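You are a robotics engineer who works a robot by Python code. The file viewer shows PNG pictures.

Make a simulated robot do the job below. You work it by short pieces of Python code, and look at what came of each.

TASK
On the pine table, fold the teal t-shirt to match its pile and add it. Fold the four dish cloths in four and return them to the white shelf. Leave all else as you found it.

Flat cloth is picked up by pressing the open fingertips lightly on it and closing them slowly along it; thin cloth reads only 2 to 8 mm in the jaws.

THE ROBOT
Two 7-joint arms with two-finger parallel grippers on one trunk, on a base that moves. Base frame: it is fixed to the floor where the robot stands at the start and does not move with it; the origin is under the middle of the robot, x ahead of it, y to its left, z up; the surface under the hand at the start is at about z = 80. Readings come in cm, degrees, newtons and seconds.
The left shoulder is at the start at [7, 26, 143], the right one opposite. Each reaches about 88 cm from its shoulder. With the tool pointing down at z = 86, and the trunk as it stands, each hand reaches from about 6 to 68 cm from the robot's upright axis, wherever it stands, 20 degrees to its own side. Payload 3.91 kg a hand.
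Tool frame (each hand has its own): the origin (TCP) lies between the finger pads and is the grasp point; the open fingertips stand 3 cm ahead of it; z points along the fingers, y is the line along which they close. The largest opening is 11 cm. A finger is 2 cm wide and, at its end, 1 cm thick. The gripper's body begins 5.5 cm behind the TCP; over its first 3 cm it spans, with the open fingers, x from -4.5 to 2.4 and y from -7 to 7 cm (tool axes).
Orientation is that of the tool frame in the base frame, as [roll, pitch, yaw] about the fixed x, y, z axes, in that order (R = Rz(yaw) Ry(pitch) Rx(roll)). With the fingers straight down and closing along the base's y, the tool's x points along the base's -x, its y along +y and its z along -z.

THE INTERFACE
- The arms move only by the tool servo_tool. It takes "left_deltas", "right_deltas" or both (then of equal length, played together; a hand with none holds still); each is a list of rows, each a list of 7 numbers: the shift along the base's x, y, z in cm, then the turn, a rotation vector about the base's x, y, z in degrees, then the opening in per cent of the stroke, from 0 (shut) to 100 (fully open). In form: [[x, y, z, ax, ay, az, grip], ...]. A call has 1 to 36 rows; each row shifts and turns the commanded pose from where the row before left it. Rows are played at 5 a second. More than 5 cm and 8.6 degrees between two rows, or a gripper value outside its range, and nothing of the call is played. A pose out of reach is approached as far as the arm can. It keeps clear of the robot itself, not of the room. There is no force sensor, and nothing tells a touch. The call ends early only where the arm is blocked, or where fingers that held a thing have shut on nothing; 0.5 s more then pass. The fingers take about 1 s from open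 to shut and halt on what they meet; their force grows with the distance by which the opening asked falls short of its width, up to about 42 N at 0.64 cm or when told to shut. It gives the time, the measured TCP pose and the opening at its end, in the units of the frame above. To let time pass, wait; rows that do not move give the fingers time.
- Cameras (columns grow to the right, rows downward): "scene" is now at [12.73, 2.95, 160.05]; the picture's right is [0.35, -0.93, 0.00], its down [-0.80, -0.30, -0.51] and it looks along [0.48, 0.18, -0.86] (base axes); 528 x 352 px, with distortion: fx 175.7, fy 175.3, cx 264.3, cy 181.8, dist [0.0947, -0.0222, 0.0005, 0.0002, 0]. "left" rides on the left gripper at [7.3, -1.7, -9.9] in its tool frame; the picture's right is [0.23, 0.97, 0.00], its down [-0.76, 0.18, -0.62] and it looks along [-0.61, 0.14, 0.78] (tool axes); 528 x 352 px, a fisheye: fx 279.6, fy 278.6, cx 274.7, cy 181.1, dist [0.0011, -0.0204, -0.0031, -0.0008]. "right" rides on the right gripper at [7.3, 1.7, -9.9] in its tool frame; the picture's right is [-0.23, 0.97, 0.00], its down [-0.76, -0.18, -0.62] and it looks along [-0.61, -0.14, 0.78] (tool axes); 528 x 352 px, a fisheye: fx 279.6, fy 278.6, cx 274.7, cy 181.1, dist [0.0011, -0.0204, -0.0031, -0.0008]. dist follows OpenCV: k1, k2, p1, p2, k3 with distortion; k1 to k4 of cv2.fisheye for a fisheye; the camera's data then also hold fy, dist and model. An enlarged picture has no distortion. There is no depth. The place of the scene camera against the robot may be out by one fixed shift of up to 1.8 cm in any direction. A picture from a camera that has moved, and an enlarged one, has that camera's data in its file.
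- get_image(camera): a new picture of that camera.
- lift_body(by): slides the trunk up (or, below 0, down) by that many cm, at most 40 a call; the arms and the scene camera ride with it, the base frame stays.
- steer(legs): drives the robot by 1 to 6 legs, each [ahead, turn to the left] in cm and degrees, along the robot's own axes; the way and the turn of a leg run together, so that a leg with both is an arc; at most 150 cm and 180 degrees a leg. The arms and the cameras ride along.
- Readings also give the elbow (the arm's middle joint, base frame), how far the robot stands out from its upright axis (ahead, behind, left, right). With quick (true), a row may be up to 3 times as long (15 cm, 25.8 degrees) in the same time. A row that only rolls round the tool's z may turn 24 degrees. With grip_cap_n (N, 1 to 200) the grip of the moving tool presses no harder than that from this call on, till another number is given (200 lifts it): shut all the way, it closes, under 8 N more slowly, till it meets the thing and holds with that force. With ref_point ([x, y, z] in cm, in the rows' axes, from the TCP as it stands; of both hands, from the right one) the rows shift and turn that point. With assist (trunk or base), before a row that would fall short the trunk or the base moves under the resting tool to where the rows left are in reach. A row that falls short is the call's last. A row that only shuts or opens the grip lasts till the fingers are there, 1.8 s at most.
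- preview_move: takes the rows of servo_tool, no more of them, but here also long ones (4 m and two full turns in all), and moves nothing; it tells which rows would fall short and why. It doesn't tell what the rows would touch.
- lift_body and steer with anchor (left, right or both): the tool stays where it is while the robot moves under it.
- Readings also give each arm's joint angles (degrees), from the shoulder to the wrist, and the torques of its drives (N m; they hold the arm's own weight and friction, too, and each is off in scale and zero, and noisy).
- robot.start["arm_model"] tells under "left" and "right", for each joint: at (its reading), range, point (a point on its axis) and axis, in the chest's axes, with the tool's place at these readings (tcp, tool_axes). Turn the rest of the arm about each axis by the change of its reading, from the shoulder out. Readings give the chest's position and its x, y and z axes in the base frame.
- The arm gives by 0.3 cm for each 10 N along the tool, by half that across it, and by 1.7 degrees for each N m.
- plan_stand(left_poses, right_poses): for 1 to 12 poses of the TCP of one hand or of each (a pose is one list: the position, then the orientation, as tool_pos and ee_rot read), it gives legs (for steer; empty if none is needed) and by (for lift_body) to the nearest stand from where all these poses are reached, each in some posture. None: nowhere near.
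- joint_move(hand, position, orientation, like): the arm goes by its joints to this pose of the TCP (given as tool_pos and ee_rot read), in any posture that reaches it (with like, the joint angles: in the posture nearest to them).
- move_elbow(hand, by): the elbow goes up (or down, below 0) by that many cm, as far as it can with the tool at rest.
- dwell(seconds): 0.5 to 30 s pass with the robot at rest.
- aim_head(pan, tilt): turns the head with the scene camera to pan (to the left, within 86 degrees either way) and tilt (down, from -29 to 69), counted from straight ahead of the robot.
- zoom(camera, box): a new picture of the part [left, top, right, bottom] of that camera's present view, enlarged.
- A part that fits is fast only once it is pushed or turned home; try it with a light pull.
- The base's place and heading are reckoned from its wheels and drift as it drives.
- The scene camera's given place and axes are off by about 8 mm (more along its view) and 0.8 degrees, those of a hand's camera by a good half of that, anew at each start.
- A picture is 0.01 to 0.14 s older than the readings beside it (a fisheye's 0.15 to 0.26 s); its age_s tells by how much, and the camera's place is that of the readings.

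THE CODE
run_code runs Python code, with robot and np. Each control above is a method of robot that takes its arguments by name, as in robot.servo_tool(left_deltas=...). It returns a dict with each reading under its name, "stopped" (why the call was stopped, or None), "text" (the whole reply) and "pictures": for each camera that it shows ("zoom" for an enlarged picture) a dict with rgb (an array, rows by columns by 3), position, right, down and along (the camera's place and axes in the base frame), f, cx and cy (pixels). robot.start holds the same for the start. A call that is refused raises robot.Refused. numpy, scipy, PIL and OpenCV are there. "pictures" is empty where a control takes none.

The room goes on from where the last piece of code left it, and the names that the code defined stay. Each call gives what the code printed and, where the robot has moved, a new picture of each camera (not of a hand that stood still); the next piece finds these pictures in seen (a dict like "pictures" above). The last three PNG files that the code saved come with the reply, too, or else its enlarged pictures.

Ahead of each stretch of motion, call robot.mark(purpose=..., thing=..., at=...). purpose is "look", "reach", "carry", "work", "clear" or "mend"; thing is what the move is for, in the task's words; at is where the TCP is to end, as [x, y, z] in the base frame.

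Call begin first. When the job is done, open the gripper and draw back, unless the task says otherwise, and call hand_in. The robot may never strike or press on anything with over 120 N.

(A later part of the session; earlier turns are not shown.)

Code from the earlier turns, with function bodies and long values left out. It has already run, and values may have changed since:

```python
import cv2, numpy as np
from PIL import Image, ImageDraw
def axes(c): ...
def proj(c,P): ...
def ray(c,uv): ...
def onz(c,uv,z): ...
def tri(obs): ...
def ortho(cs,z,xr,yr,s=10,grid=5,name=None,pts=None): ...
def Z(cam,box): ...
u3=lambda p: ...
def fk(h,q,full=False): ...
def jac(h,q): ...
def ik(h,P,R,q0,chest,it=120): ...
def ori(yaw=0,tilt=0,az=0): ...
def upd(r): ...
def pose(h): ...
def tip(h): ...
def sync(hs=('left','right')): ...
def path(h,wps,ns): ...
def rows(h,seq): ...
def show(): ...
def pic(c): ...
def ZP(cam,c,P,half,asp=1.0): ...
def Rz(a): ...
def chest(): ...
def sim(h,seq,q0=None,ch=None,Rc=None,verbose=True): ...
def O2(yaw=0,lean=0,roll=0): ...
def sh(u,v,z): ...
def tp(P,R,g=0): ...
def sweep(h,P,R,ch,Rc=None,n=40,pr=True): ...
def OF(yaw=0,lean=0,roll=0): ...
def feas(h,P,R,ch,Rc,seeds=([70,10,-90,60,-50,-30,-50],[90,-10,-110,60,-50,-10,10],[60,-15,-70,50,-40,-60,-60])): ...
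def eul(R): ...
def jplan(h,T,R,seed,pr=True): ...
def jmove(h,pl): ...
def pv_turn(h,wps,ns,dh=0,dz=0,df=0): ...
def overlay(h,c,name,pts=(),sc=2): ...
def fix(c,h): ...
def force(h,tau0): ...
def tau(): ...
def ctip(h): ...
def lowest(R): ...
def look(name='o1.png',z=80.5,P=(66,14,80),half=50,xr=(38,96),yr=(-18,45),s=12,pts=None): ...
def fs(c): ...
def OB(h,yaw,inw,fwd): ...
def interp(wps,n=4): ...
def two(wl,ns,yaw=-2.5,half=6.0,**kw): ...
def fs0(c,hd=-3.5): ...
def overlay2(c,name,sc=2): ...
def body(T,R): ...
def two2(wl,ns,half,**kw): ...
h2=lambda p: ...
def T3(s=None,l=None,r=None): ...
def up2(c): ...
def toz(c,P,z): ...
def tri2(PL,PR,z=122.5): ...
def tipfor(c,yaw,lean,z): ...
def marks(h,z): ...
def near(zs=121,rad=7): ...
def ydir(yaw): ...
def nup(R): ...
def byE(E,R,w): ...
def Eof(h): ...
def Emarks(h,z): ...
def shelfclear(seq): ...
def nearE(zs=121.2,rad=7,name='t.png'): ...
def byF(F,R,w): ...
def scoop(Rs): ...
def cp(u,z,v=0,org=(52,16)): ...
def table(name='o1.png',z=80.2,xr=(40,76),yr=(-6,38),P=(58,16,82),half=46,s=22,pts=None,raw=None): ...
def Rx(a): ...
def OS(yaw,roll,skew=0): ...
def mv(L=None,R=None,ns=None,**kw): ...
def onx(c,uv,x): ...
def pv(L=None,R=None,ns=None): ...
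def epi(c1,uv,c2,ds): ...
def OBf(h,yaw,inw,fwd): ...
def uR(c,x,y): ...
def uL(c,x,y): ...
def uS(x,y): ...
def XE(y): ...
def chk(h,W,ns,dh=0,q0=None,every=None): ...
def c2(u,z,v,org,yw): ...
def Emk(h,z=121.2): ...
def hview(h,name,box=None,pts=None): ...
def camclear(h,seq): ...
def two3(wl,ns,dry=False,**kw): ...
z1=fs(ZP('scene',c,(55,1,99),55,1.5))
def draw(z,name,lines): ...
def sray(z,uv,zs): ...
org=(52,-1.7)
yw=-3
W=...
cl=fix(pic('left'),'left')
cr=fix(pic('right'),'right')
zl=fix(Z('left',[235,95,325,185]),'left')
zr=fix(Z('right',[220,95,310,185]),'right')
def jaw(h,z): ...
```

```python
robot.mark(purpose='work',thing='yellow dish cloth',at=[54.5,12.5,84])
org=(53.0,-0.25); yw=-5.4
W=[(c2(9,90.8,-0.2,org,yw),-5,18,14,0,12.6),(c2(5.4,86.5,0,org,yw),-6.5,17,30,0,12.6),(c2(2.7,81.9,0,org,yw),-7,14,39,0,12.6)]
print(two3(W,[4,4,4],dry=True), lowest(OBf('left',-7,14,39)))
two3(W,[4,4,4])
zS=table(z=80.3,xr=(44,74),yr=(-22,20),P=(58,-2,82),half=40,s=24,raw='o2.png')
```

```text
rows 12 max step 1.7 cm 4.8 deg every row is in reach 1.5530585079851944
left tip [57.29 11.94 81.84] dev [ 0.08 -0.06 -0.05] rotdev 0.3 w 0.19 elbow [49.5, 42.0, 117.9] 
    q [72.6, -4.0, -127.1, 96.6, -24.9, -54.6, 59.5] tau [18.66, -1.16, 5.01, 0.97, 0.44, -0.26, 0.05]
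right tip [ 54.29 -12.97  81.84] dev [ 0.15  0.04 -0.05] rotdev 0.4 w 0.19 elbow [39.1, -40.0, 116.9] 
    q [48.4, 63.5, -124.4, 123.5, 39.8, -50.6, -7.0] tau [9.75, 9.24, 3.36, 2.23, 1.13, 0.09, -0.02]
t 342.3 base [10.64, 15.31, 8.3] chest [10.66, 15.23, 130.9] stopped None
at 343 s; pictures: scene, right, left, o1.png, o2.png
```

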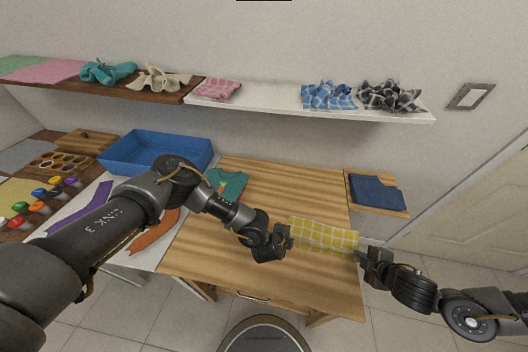

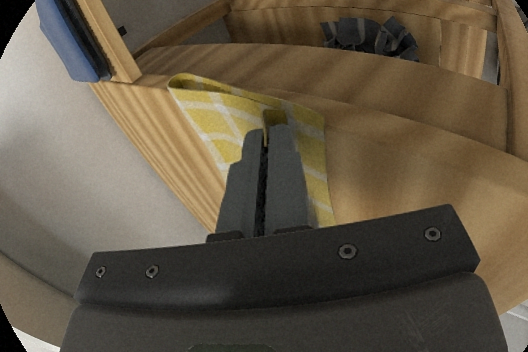

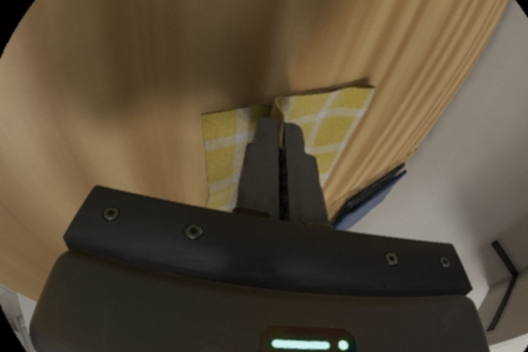

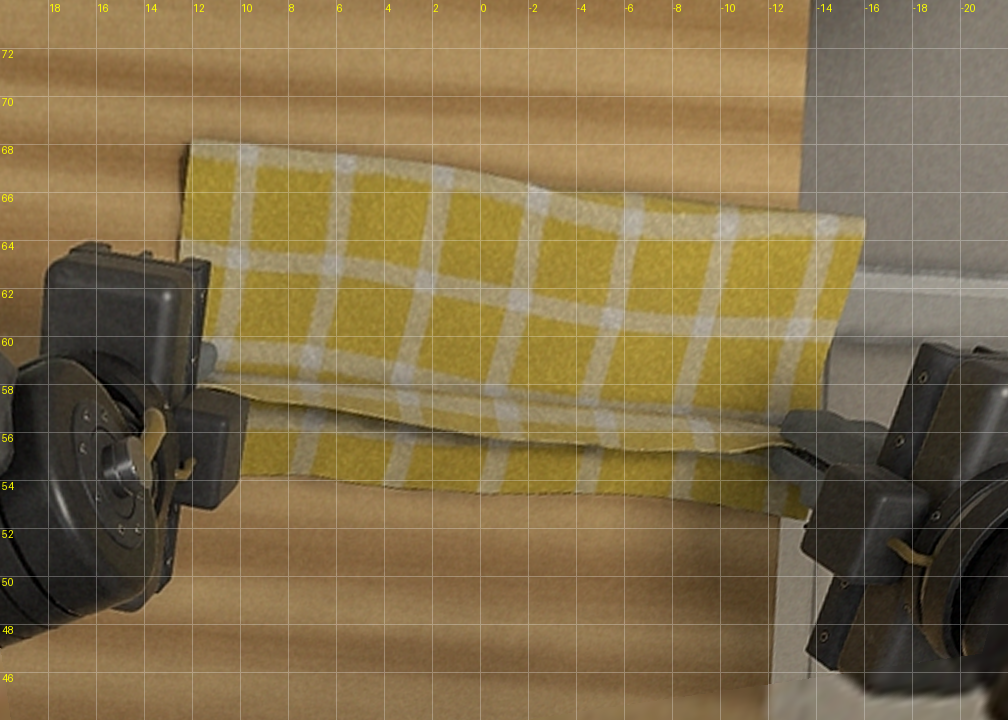

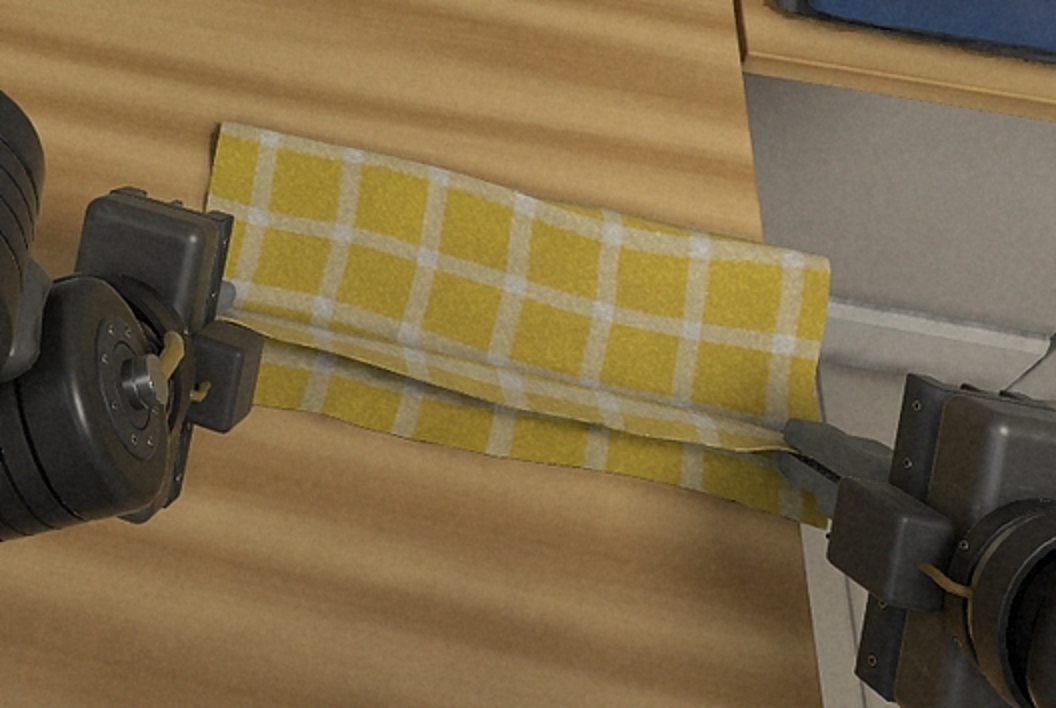

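```python
robot.mark(purpose='clear',thing='yellow dish cloth',at=[54,17,85])
two3([(c2(2.9,82.3,0,org,yw),-7,14,38,1.5,12.6)],[3],quiet=True)
two3([(c2(2.6,82.5,0,org,yw),-7,15,36,1.8,16.0)],[3],quiet=True)
robot.mark(purpose='reach',thing='yellow dish cloth',at=[56,-16,82])
Rp=OS(-7,62)
Lw=[((56,20,87),OBf('left',-5,15,34),2.5),((55,26,95),OBf('left',-3,12,36),4),((56,28,101),OBf('left',-3,8,42),5)]
Rw=[((54.5,-18.5,84.5),OBf('right',15,22,25),3),byE([55.8,-16,85],OS(-20,50),5.5),byE([56.3,-12.4,82.4],Rp,7.5)]
print(pv(L=Lw,R=Rw,ns=[3,6,4]))
s=path('right',Rw,[3,6,4])
def edgeclear(seq):
    out=[]
    for P,R,g in seq:
        F=np.array([[x,s*(g/2+y),z] for x in(-1,1) for s in(-1,1) for y in(0,1.0 if True else 0) for z in(3,1.5,0,-2,-4)]+[[x,y,z] for x in(-4.5,2.4) for y in np.linspace(-7,7,8) for z in(-5.5,-8.5)])@R.T+P
        dx=YE(F[:,0])-F[:,1]; dz=np.maximum(F[:,2]-80.0,77.4-F[:,2])
        out.append(np.where((dx>0)&(dz>0),np.hypot(dx,dz),np.maximum(dx,dz)).min())
    return np.array(out).round(1)
def YE(x): return -13.4-0.052*(x-56.7)
print(edgeclear(s)); assert edgeclear(s).min()>0.4
mv(L=Lw,R=Rw,ns=[3,6,4])
zS=table(z=80.3,xr=(44,74),yr=(-22,20),P=(58,-2,82),half=40,s=24,raw='o2.png')
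zr=hview('right','o3.png',pts=Emk('right',80.3))
```

```text
rows 15 max step 1.8 cm 7.2 deg every row is in reach
[4.2 5.5 6.3 6.4 6.3 6.2 6.  5.9 5.5 5.  4.2 3.3 2.4]
left tip [ 56.07  27.82 100.88] dev [ 0.07 -0.18 -0.12] rotdev 0.1 w 4.99 elbow [50.9, 46.6, 137.9] 
    q [103.4, 2.6, -124.7, 135.5, -69.1, -54.4, 118.1] tau [19.1, 1.08, 3.95, -0.33, -0.47, -0.45, 0.1]
right tip [ 56.21 -14.14  79.06] dev [ 0.14  0.01 -0.04] rotdev 0.4 w 7.54 elbow [40.4, -39.1, 116.6] 
    q [50.0, 61.7, -118.1, 76.4, 16.4, 44.9, -42.2] tau [13.56, 12.17, 4.62, 0.54, 1.07, 0.3, 0.05]
t 348.8 base [10.64, 15.31, 8.3] chest [10.69, 15.18, 130.79] stopped None
at 349 s; pictures: scene, right, left, o1.png, o2.png, o3.png
```

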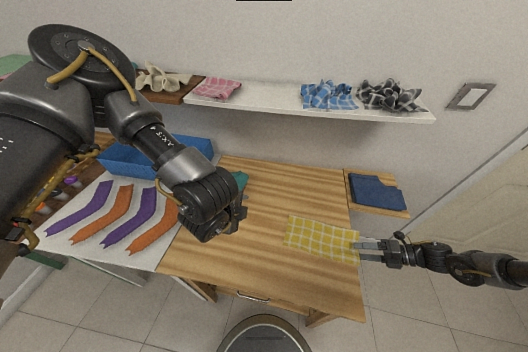

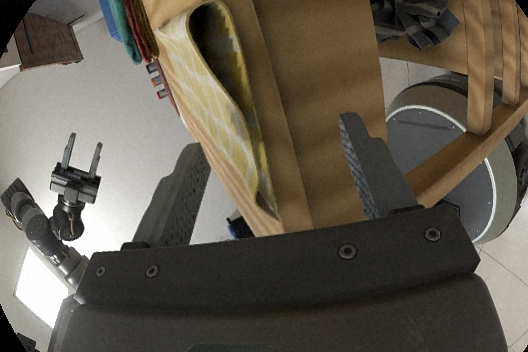

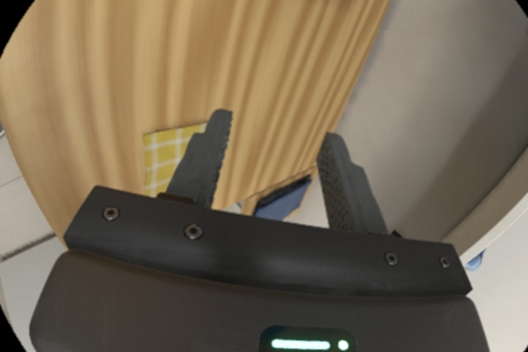

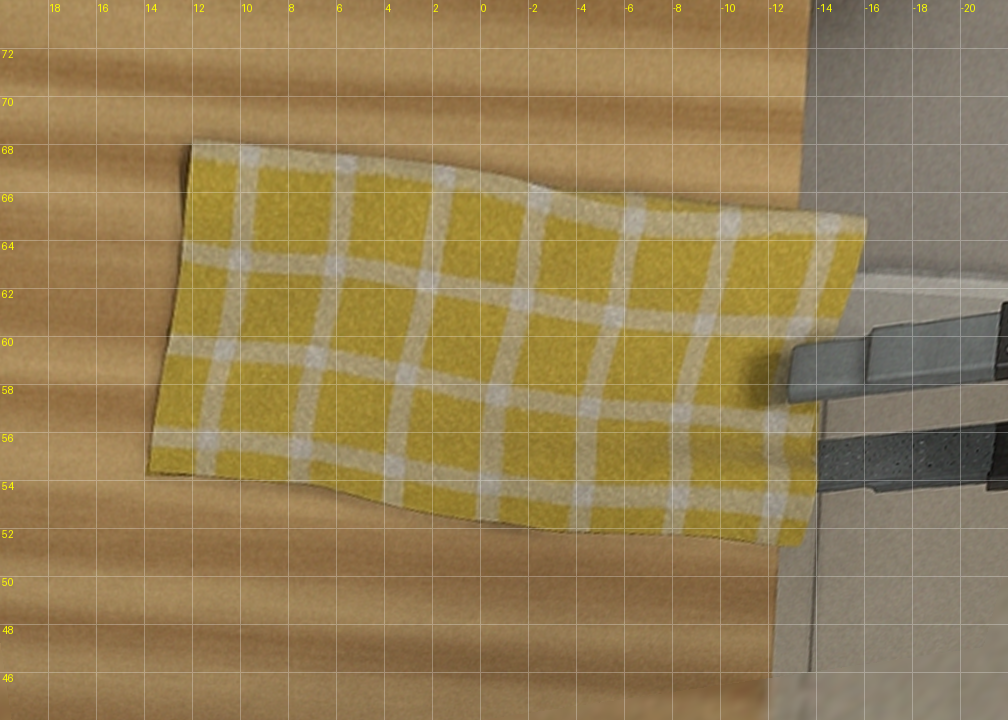

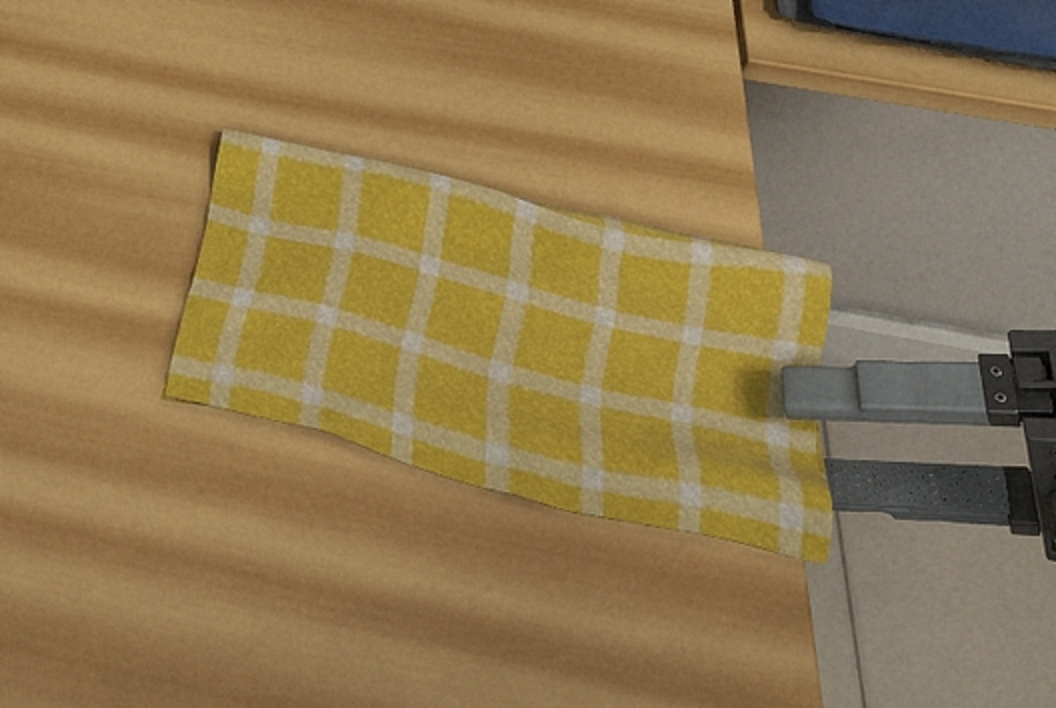

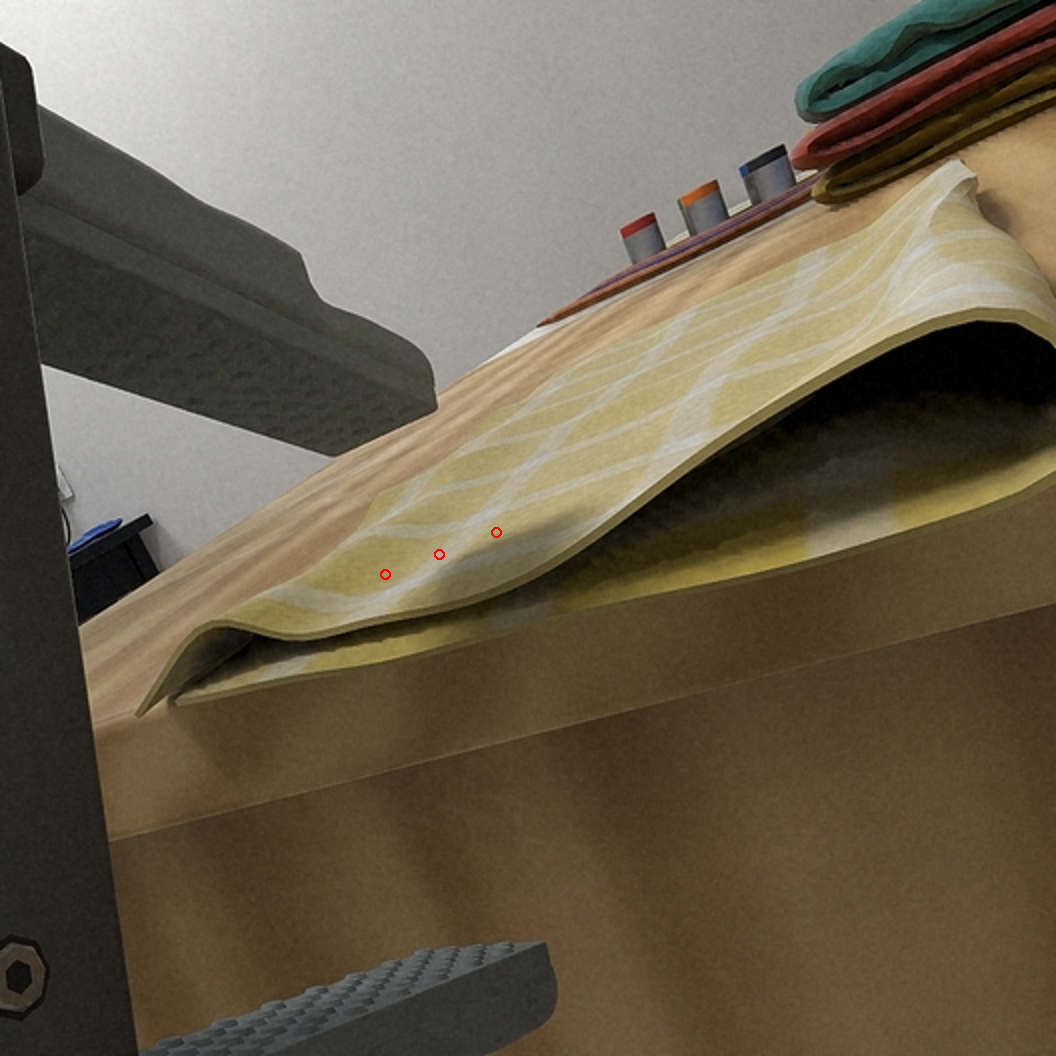

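```python
robot.mark(purpose='reach',thing='yellow dish cloth',at=[55,-16.5,81])
xc=55.3; Rp2=OS(-7,76)
W=[byE([xc+0.15,-11.8,80.0],Rp,7),byE([xc,YE(xc)+0.35,80.05],Rp2,5)]
print(edgeclear(path('right',W,[3,4])))
mv(R=W,ns=[3,4],quiet=True)
zr=hview('right','o1.png')
W=[byE([xc,YE(xc)-0.1,80.25],Rp2,2.6),byE([xc,YE(xc)-0.25,80.45],Rp2,0),(None,None,0)]
mv(R=W,ns=[3,3,2])
zr=hview('right','o2.png')
zS=table(name='o3.png',z=80.3,xr=(44,74),yr=(-22,20),P=(58,-2,82),half=40,s=24)
```

```text
[ 1.3  0.4  0.  -0.1 -0.2 -0.2  0. ]
left tip [ 56.05  27.87 100.88] dev [ 0.05 -0.13 -0.12] rotdev 0.2 w 4.99 elbow [50.9, 46.5, 137.9] 
    q [103.4, 2.6, -124.8, 135.5, -69.1, -54.4, 118.2] tau [19.23, 1.12, 4.04, -0.03, -0.38, -0.61, 0.14]
right tip [ 55.39 -13.54  80.41] dev [ 0.1   0.04 -0.04] rotdev 0.2 w 0.29 elbow [37.8, -38.0, 111.9] 
    q [34.5, 58.3, -102.7, 66.2, 29.0, 60.2, -35.2] tau [13.11, 15.23, 3.96, 0.12, 1.14, 0.24, -0.06]
t 352.3 base [10.64, 15.31, 8.3] chest [10.67, 15.22, 130.78] stopped None
at 352 s; pictures: scene, right, o1.png, o2.png, o3.png
```

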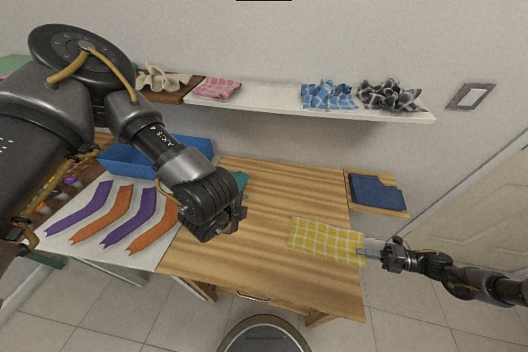

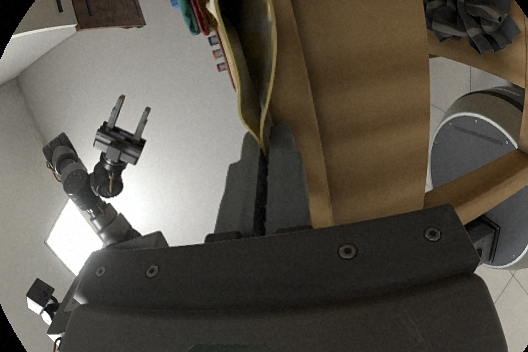

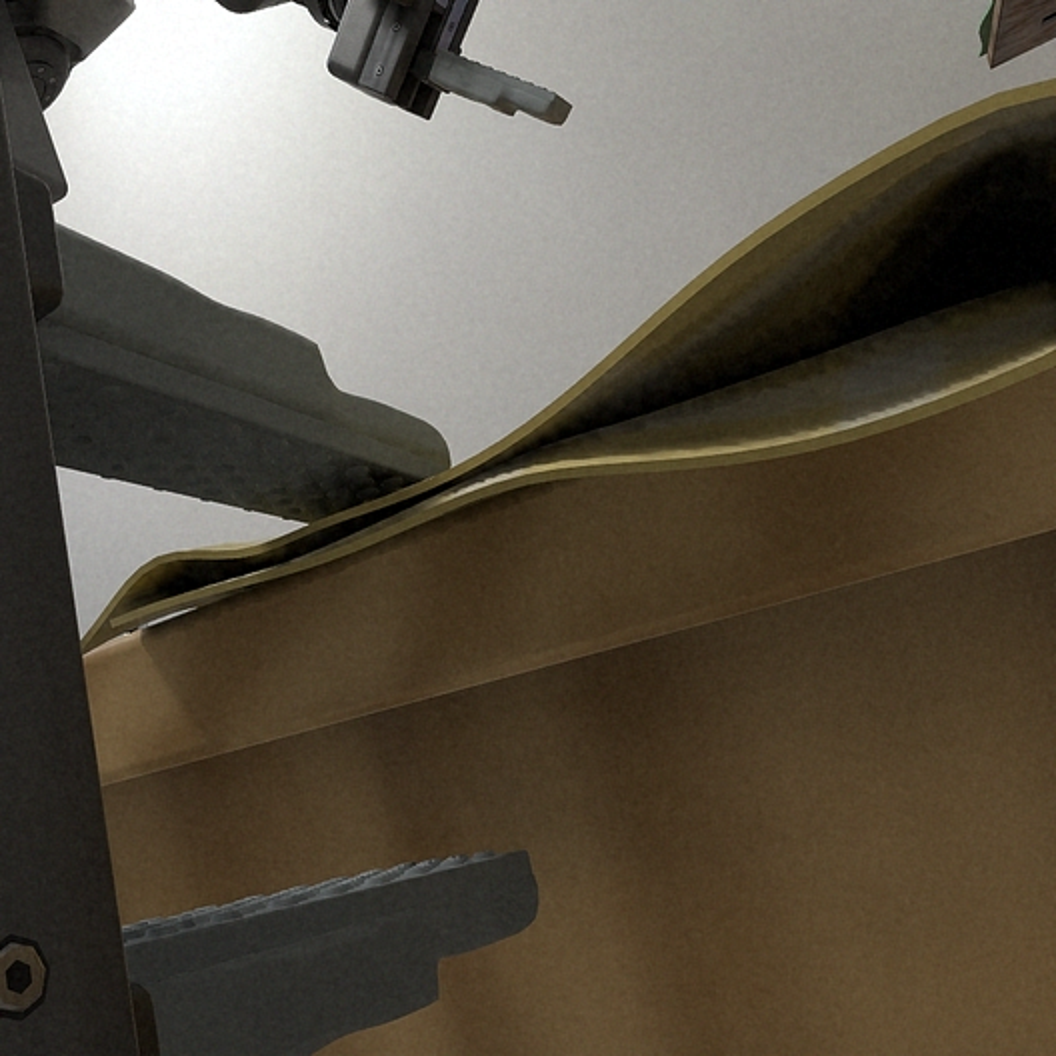

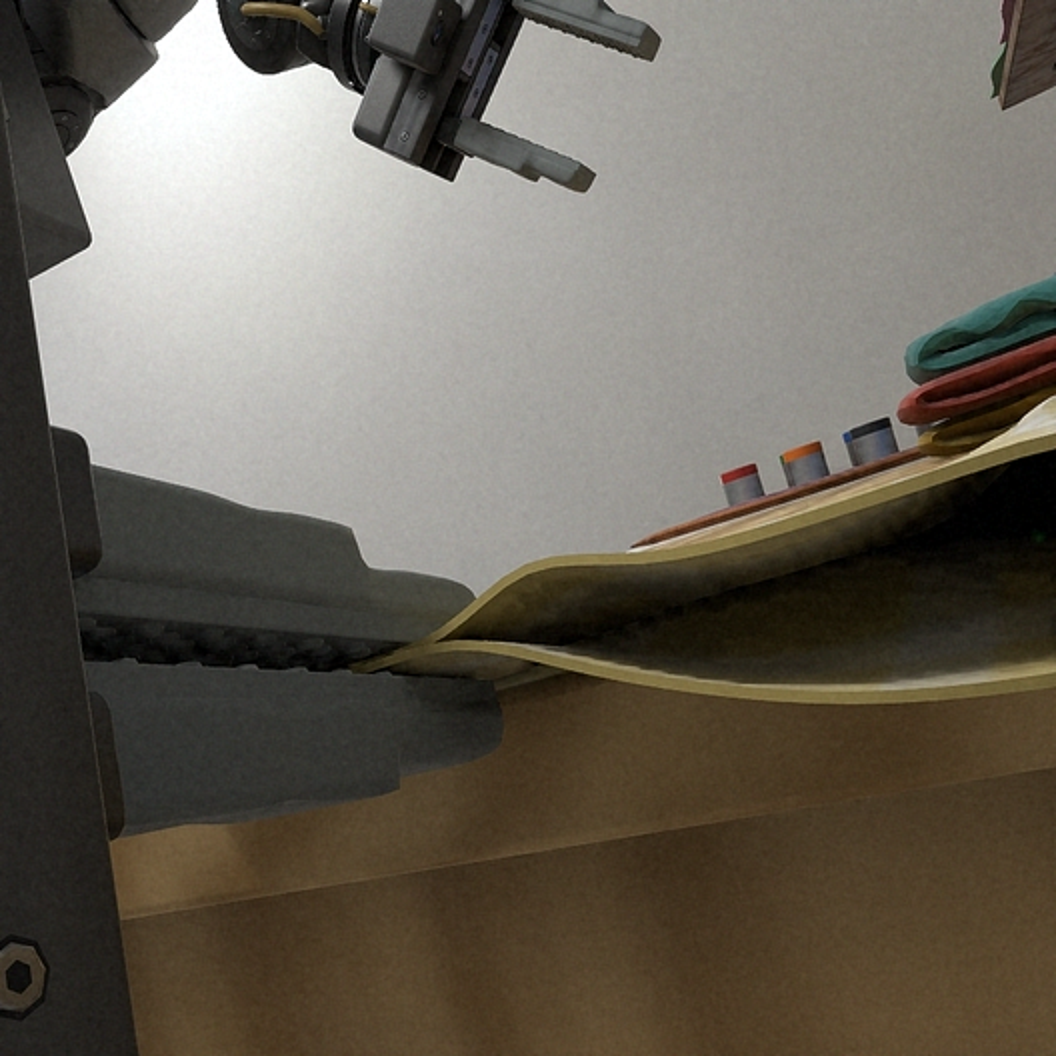

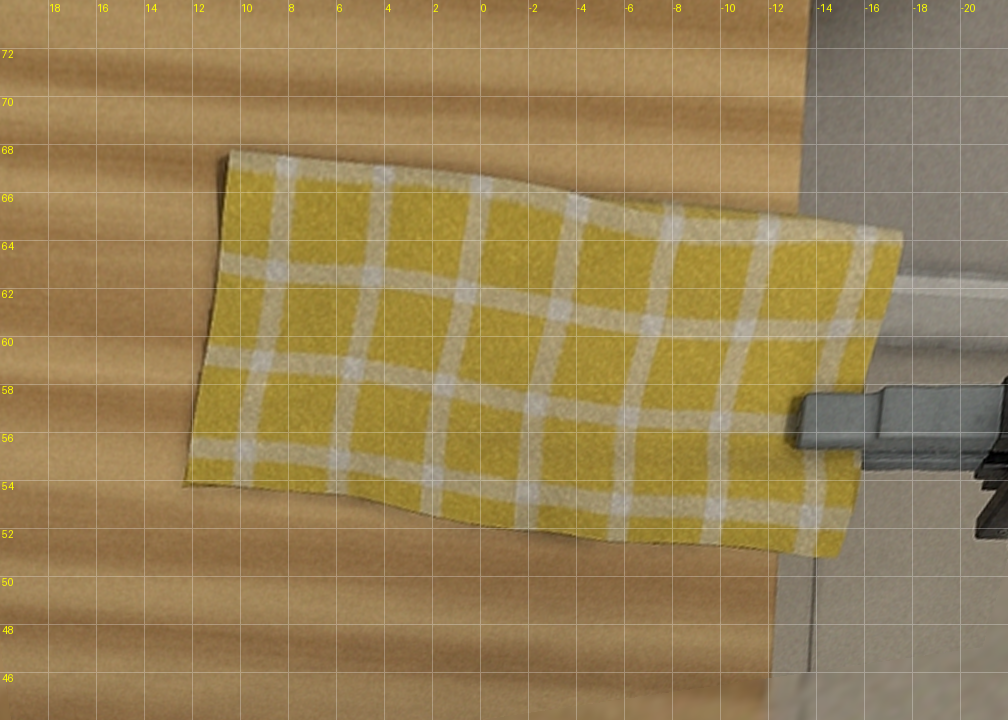

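```python
robot.mark(purpose='work',thing='yellow dish cloth',at=[54.5,-24,93.5])
X=lambda y:55.3+0.07*(y+13.55)
mv(R=[((X(-18),-18,81.6),OS(-7,64),0),((X(-22),-22,85.2),OS(-7,44),0),((X(-23.1),-23.1,90.6),OS(-7,16),0)],ns=[3,4,4])
zS=table(z=80.3,xr=(44,74),yr=(-26,12),P=(57,-12,83),half=40,s=24,raw='o2.png')
ortho([fix(pic('right'),'right')],80.4,(46,72),(-16,6),s=30,grid=2,name='o3.png')
```

```text
left tip [ 56.07  27.92 100.85] dev [ 0.07 -0.08 -0.15] rotdev 0.1 w 4.99 elbow [50.9, 46.5, 137.9] 
    q [103.3, 2.6, -124.9, 135.4, -69.1, -54.5, 118.1] tau [19.26, 1.36, 3.73, -0.23, -0.33, -0.54, -0.02]
right tip [ 54.76 -23.12  90.61] dev [ 0.13 -0.02  0.01] rotdev 0.0 w 0.29 elbow [36.9, -44.1, 129.3] 
    q [88.8, 78.2, -115.4, 113.2, -53.5, 0.4, -43.0] tau [12.09, 0.24, 7.17, -0.11, 0.54, 0.03, 0.0]
t 355.0 base [10.64, 15.31, 8.3] chest [10.69, 15.27, 130.85] stopped None
at 355 s; pictures: scene, right, o1.png, o2.png, o3.png
```

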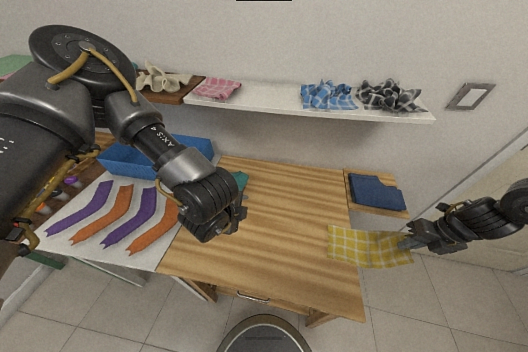

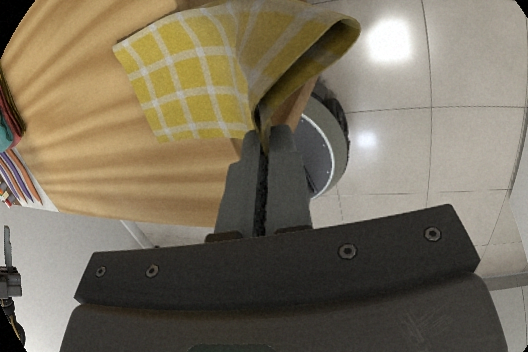

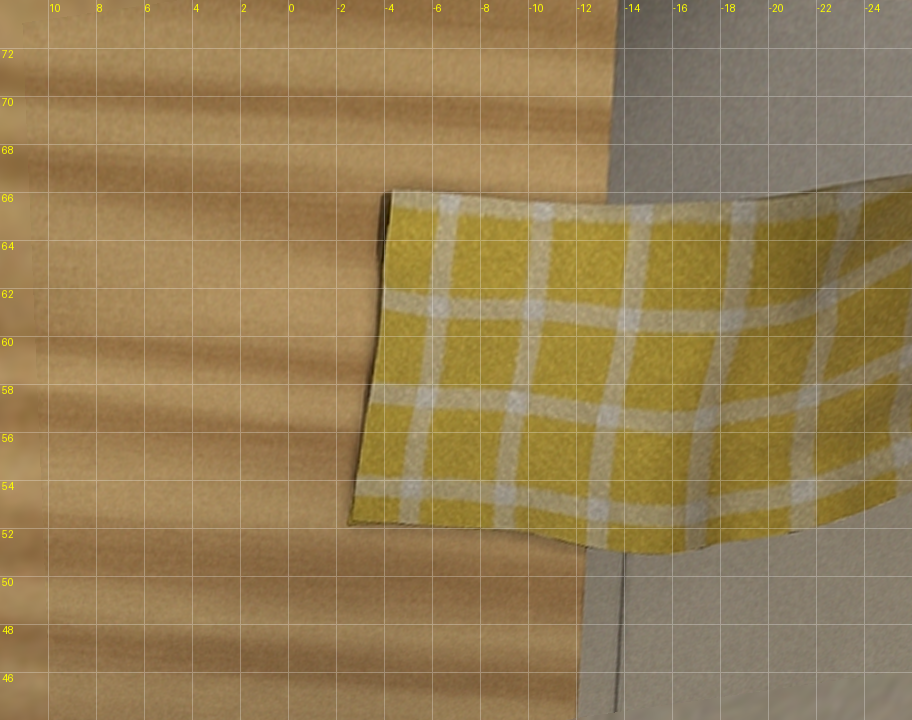

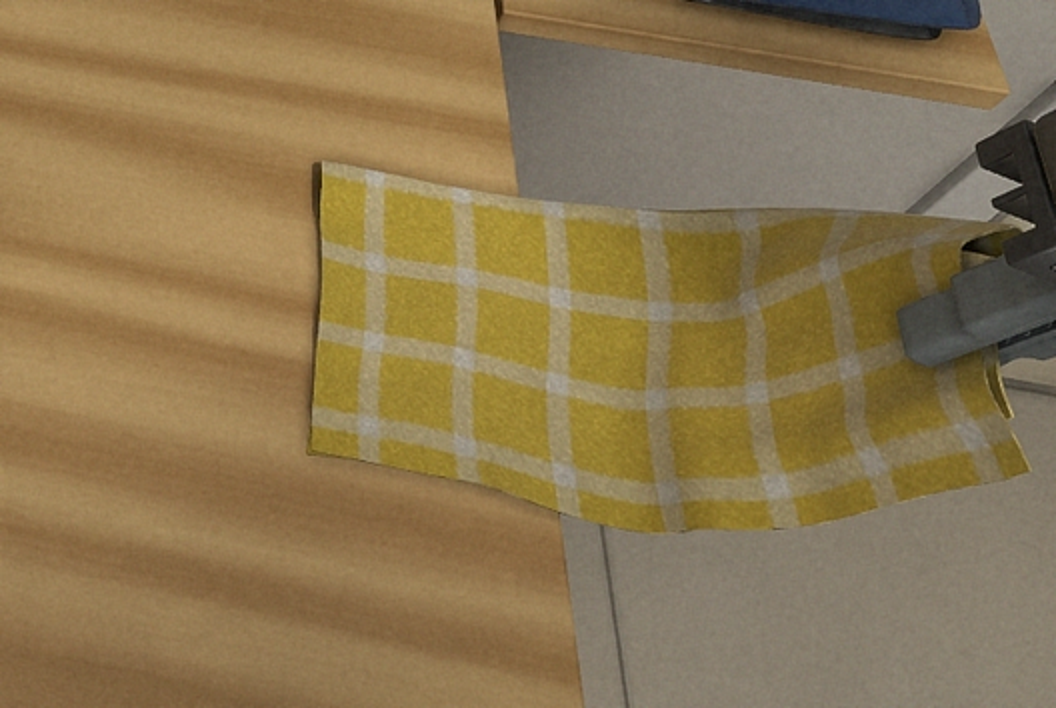

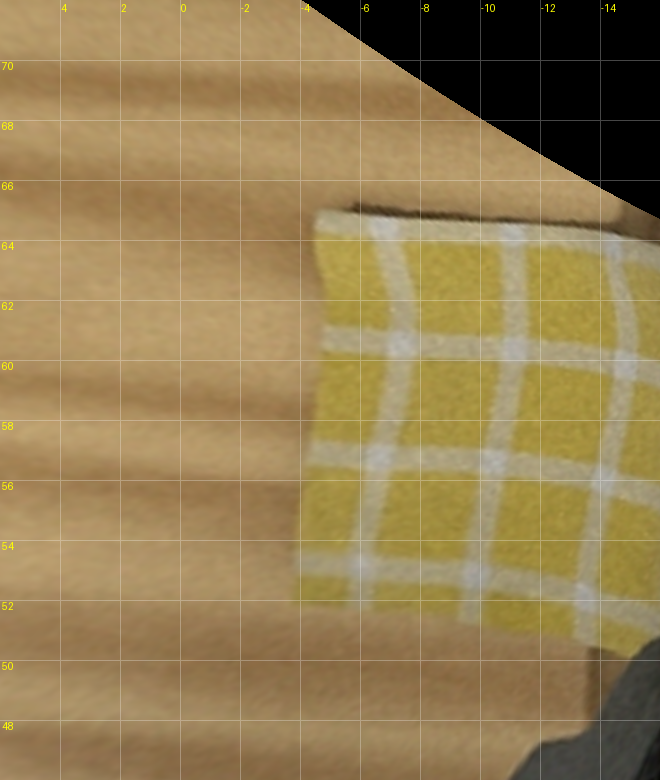

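```python
robot.mark(purpose='work',thing='yellow dish cloth',at=[56.8,-4.8,84.4])
X=lambda y:56.6+0.105*(y+7)
Rf=OS(-6,-46)
W=[((X(-17.5),-17.5,92.6),OS(-6,-6),0),((X(-11.8),-11.8,89.3),OS(-6,-26),0),((X(-8.4),-8.4,85),OS(-6,-38),0),((56.6,-6.9,82.3),Rf,0)]
print(pv(R=W,ns=[4,4,4,3]))
mv(R=W,ns=[4,4,4,3])
zS=table(z=80.5,xr=(44,74),yr=(-24,8),P=(57,-9,82),half=28,s=26,raw='o2.png')
```

```text
rows 15 max step 2.1 cm 5.5 deg every row is in reach
left tip [ 56.05  27.93 100.86] dev [ 0.05 -0.07 -0.14] rotdev 0.1 w 4.99 elbow [50.8, 46.3, 138.2] 
    q [103.9, 2.1, -125.8, 135.4, -67.8, -54.6, 118.0] tau [18.8, 1.35, 3.85, -0.1, -0.37, -0.59, 0.03]
right tip [56.73 -6.85 82.32] dev [0.13 0.05 0.02] rotdev 0.2 w 0.29 elbow [56.8, 1.0, 122.3] 
    q [80.7, -5.3, -146.0, 79.9, -79.4, 9.5, 10.6] tau [24.36, -0.79, 2.24, -0.72, -1.43, -0.03, 0.02]
t 358.8 base [10.64, 15.31, 8.3] chest [10.67, 15.28, 130.89] stopped None
at 359 s; pictures: scene, right, o1.png, o2.png
```

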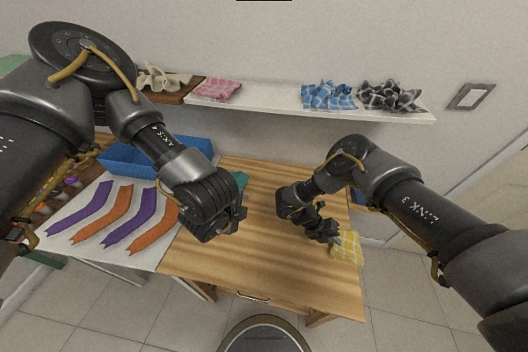

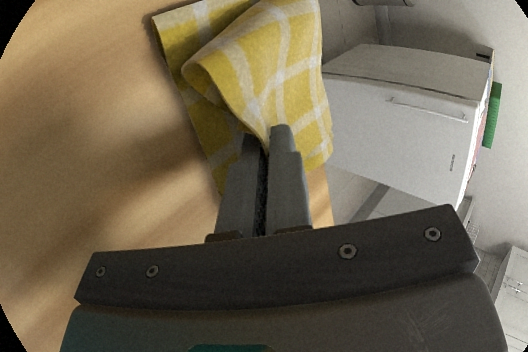

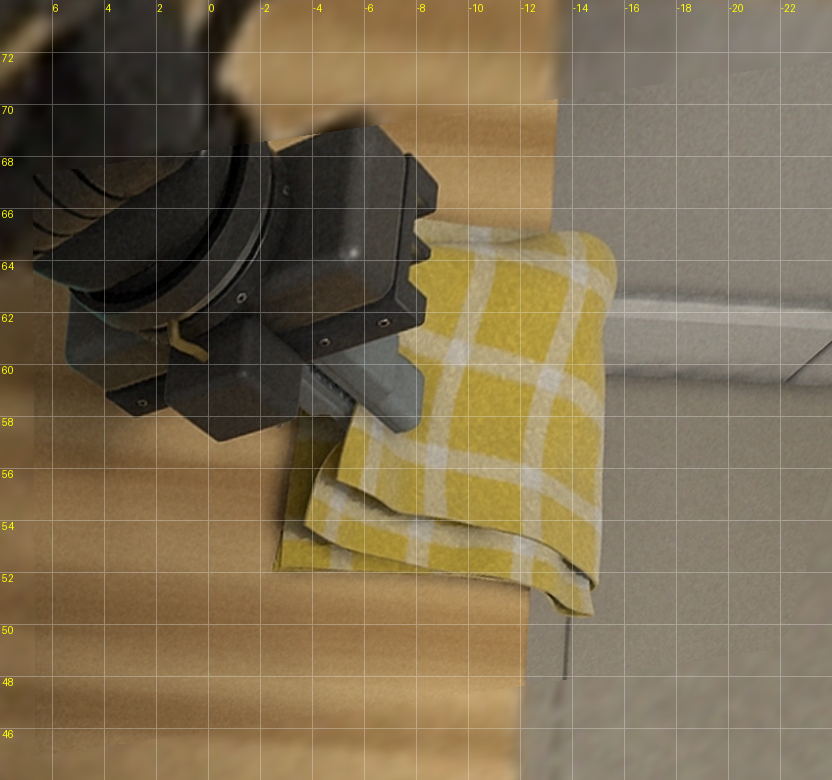

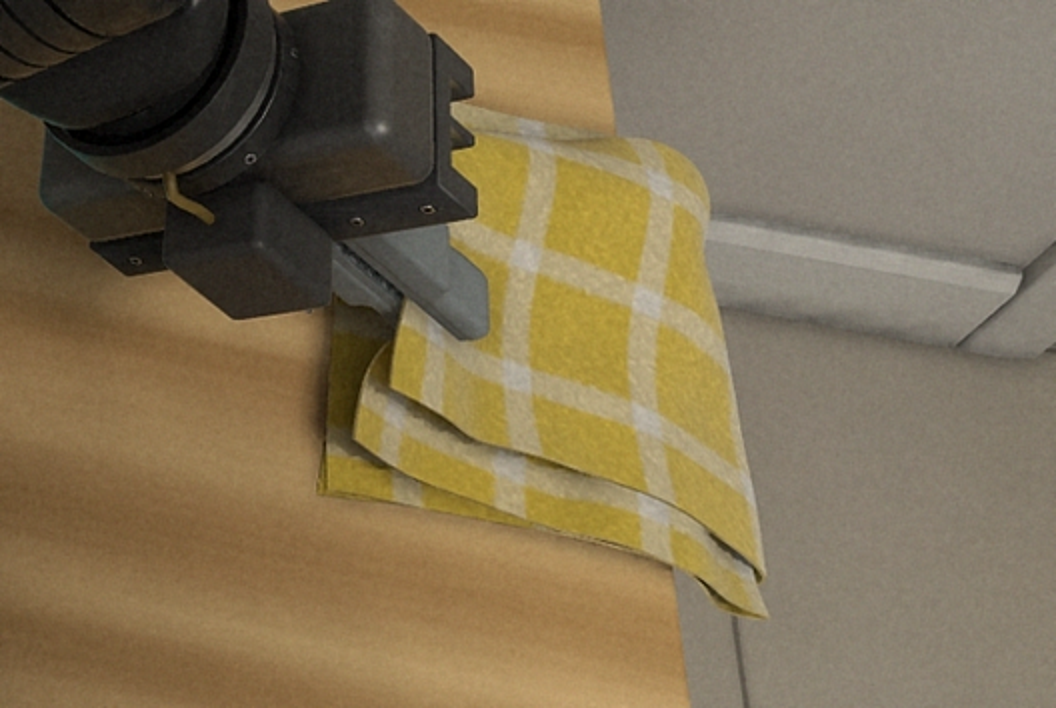

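```python
robot.mark(purpose='clear',thing='yellow dish cloth',at=[57,-2,88])
T=np.array([56.6,-6.9,82.3])
mv(R=[(T+[0,0,0.15],Rf,1.4)],ns=[1],quiet=True)
mv(R=[(T+[0.3,3.0,1.3],Rf,1.6),(T+[0.4,3.9,4],Rf,1.8)],ns=[4,2],quiet=True)
robot.mark(purpose='reach',thing='yellow dish cloth',at=[57,-22,81])
Rq=OS(-5,86)
W=[((56.5,-8,90.5),OS(-6,-18),2.5),((56.3,-18,89.5),OS(-6,18),3.5),((56.5,-20.5,84.5),OS(-5,55),5),((56.8,-19,80.0),Rq,6)]
print(pv(R=W,ns=[4,5,5,4]), edgeclear(path('right',W,[4,5,5,4])).min())
mv(R=W,ns=[4,5,5,4])
zS=table(z=80.5,xr=(44,74),yr=(-24,8),P=(57,-9,82),half=28,s=26,raw='o2.png')
cr=pic('right'); Image.fromarray(np.rot90(up2(cr),-1).copy()).save('o3.png')
```

```text
rows 18 max step 2.8 cm 7.8 deg every row is in reach 5.8
left tip [ 56.03  27.88 100.87] dev [ 0.03 -0.12 -0.13] rotdev 0.2 w 4.99 elbow [50.8, 46.3, 138.2] 
    q [104.0, 2.2, -125.7, 135.5, -67.9, -54.4, 118.1] tau [19.15, 1.55, 4.18, 0.09, -0.45, -0.54, 0.14]
right tip [ 57.03 -19.    79.93] dev [ 0.24  0.   -0.07] rotdev 0.3 w 6.02 elbow [37.1, -32.3, 104.9] 
    q [23.8, 45.5, -75.7, 31.7, 19.7, 94.2, -36.5] tau [13.34, 15.26, 2.64, -1.2, 0.75, 0.36, -0.05]
t 366.6 base [10.64, 15.31, 8.3] chest [10.65, 15.22, 130.8] stopped None
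at 367 s; pictures: scene, right, o1.png, o2.png, o3.png
```

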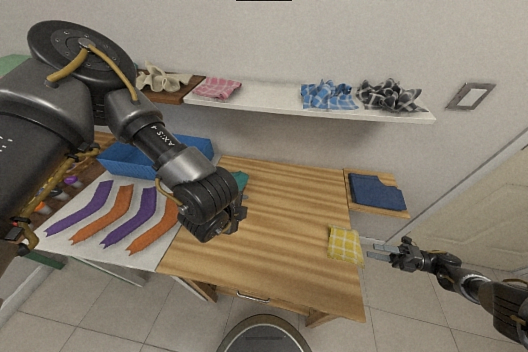

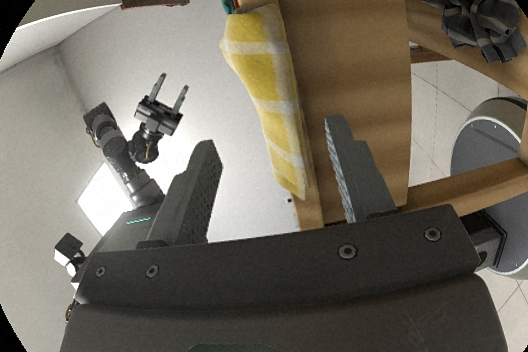

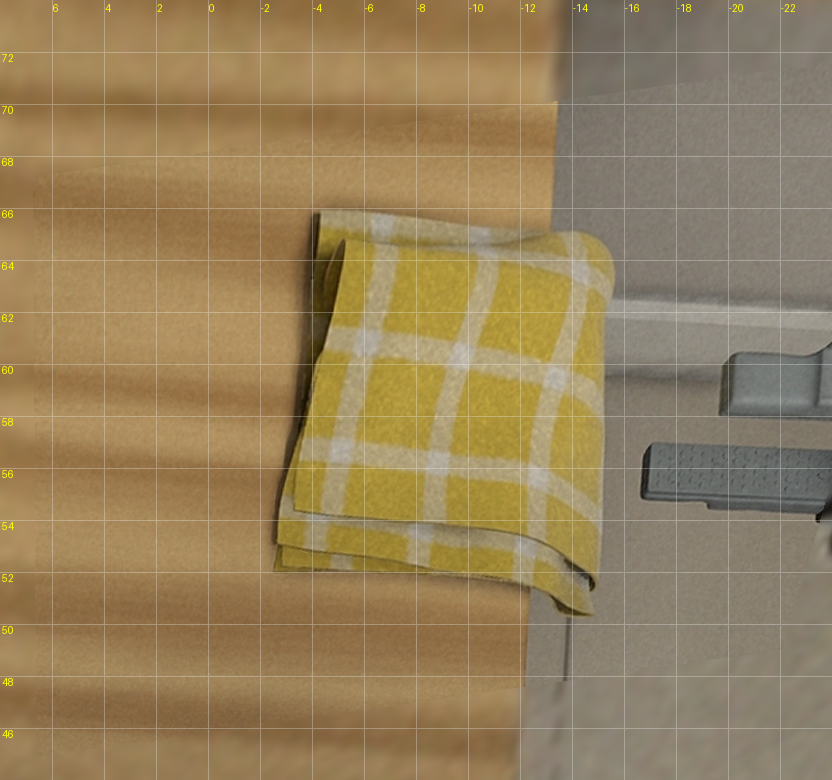

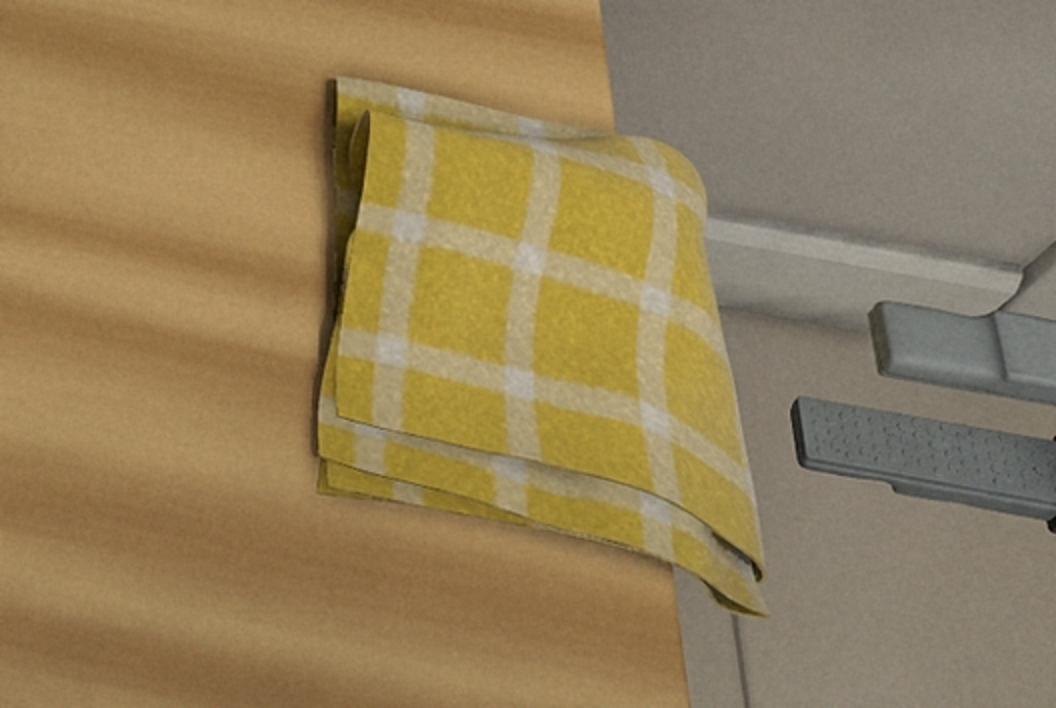

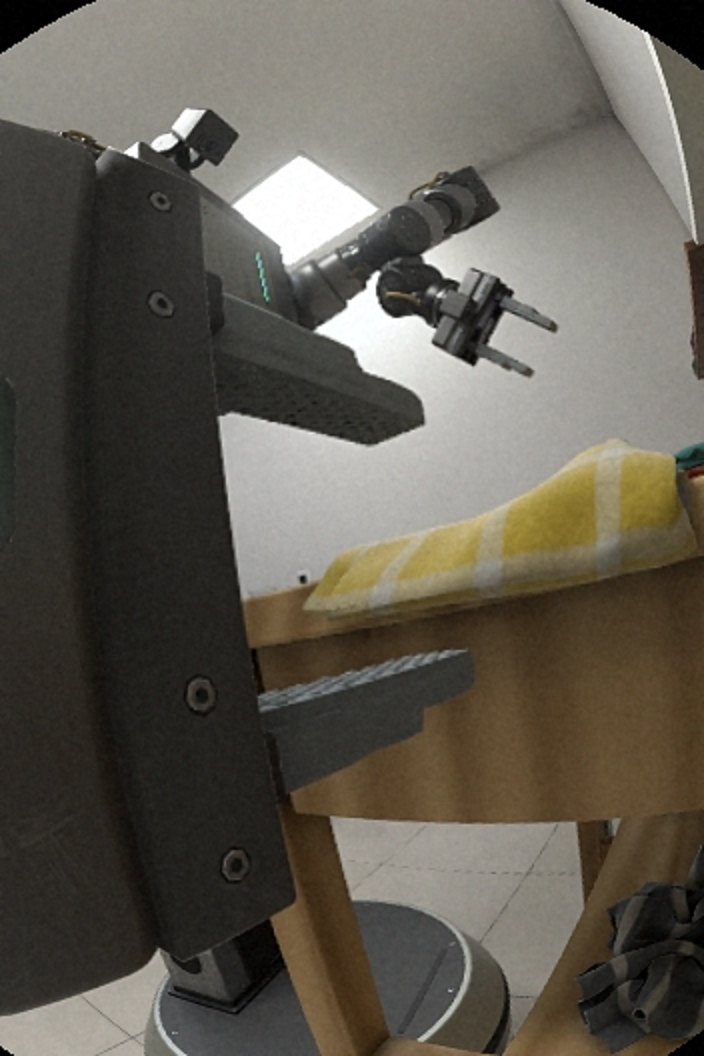

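```python
robot.mark(purpose='reach',thing='yellow dish cloth',at=[57,-17.3,80.6])
xc=57.3
W=[byF([xc,-13.85,77.0],Rq,6.2),byF([xc,-13.8,78.2],Rq,5),byF([xc,-14.3,79.6],Rq,3.0),byF([xc,-14.3,80.3],Rq,0),(None,None,0)]
print(edgeclear(path('right',W,[4,2,3,4,2])))
mv(R=W,ns=[4,2,3,4,2])
zS=table(z=80.5,xr=(44,74),yr=(-24,8),P=(57,-9,82),half=28,s=26,raw='o2.png')
zr=hview('right','o3.png')
```

```text
[3.7 2.  0.9 0.6 0.4 0.3 0.4 0.7 0.8 0.9 0.9 0.9 0.9 0.9 0.9]
left tip [ 56.05  27.89 100.86] dev [ 0.05 -0.11 -0.14] rotdev 0.1 w 4.99 elbow [50.8, 46.3, 138.2] 
    q [104.0, 2.2, -125.7, 135.5, -67.9, -54.4, 118.1] tau [19.0, 1.25, 3.75, 0.13, -0.47, -0.59, 0.1]
right tip [ 57.47 -14.33  80.29] dev [ 0.18 -0.03  0.  ] rotdev 0.4 w 0.53 elbow [37.1, -33.6, 106.1] 
    q [25.1, 48.2, -81.3, 45.2, 24.1, 82.3, -33.9] tau [12.27, 15.02, 4.4, -0.57, 1.1, 0.36, 0.0]
t 370.4 base [10.64, 15.31, 8.3] chest [10.67, 15.23, 130.8] stopped None
at 370 s; pictures: scene, right, o1.png, o2.png, o3.png
```

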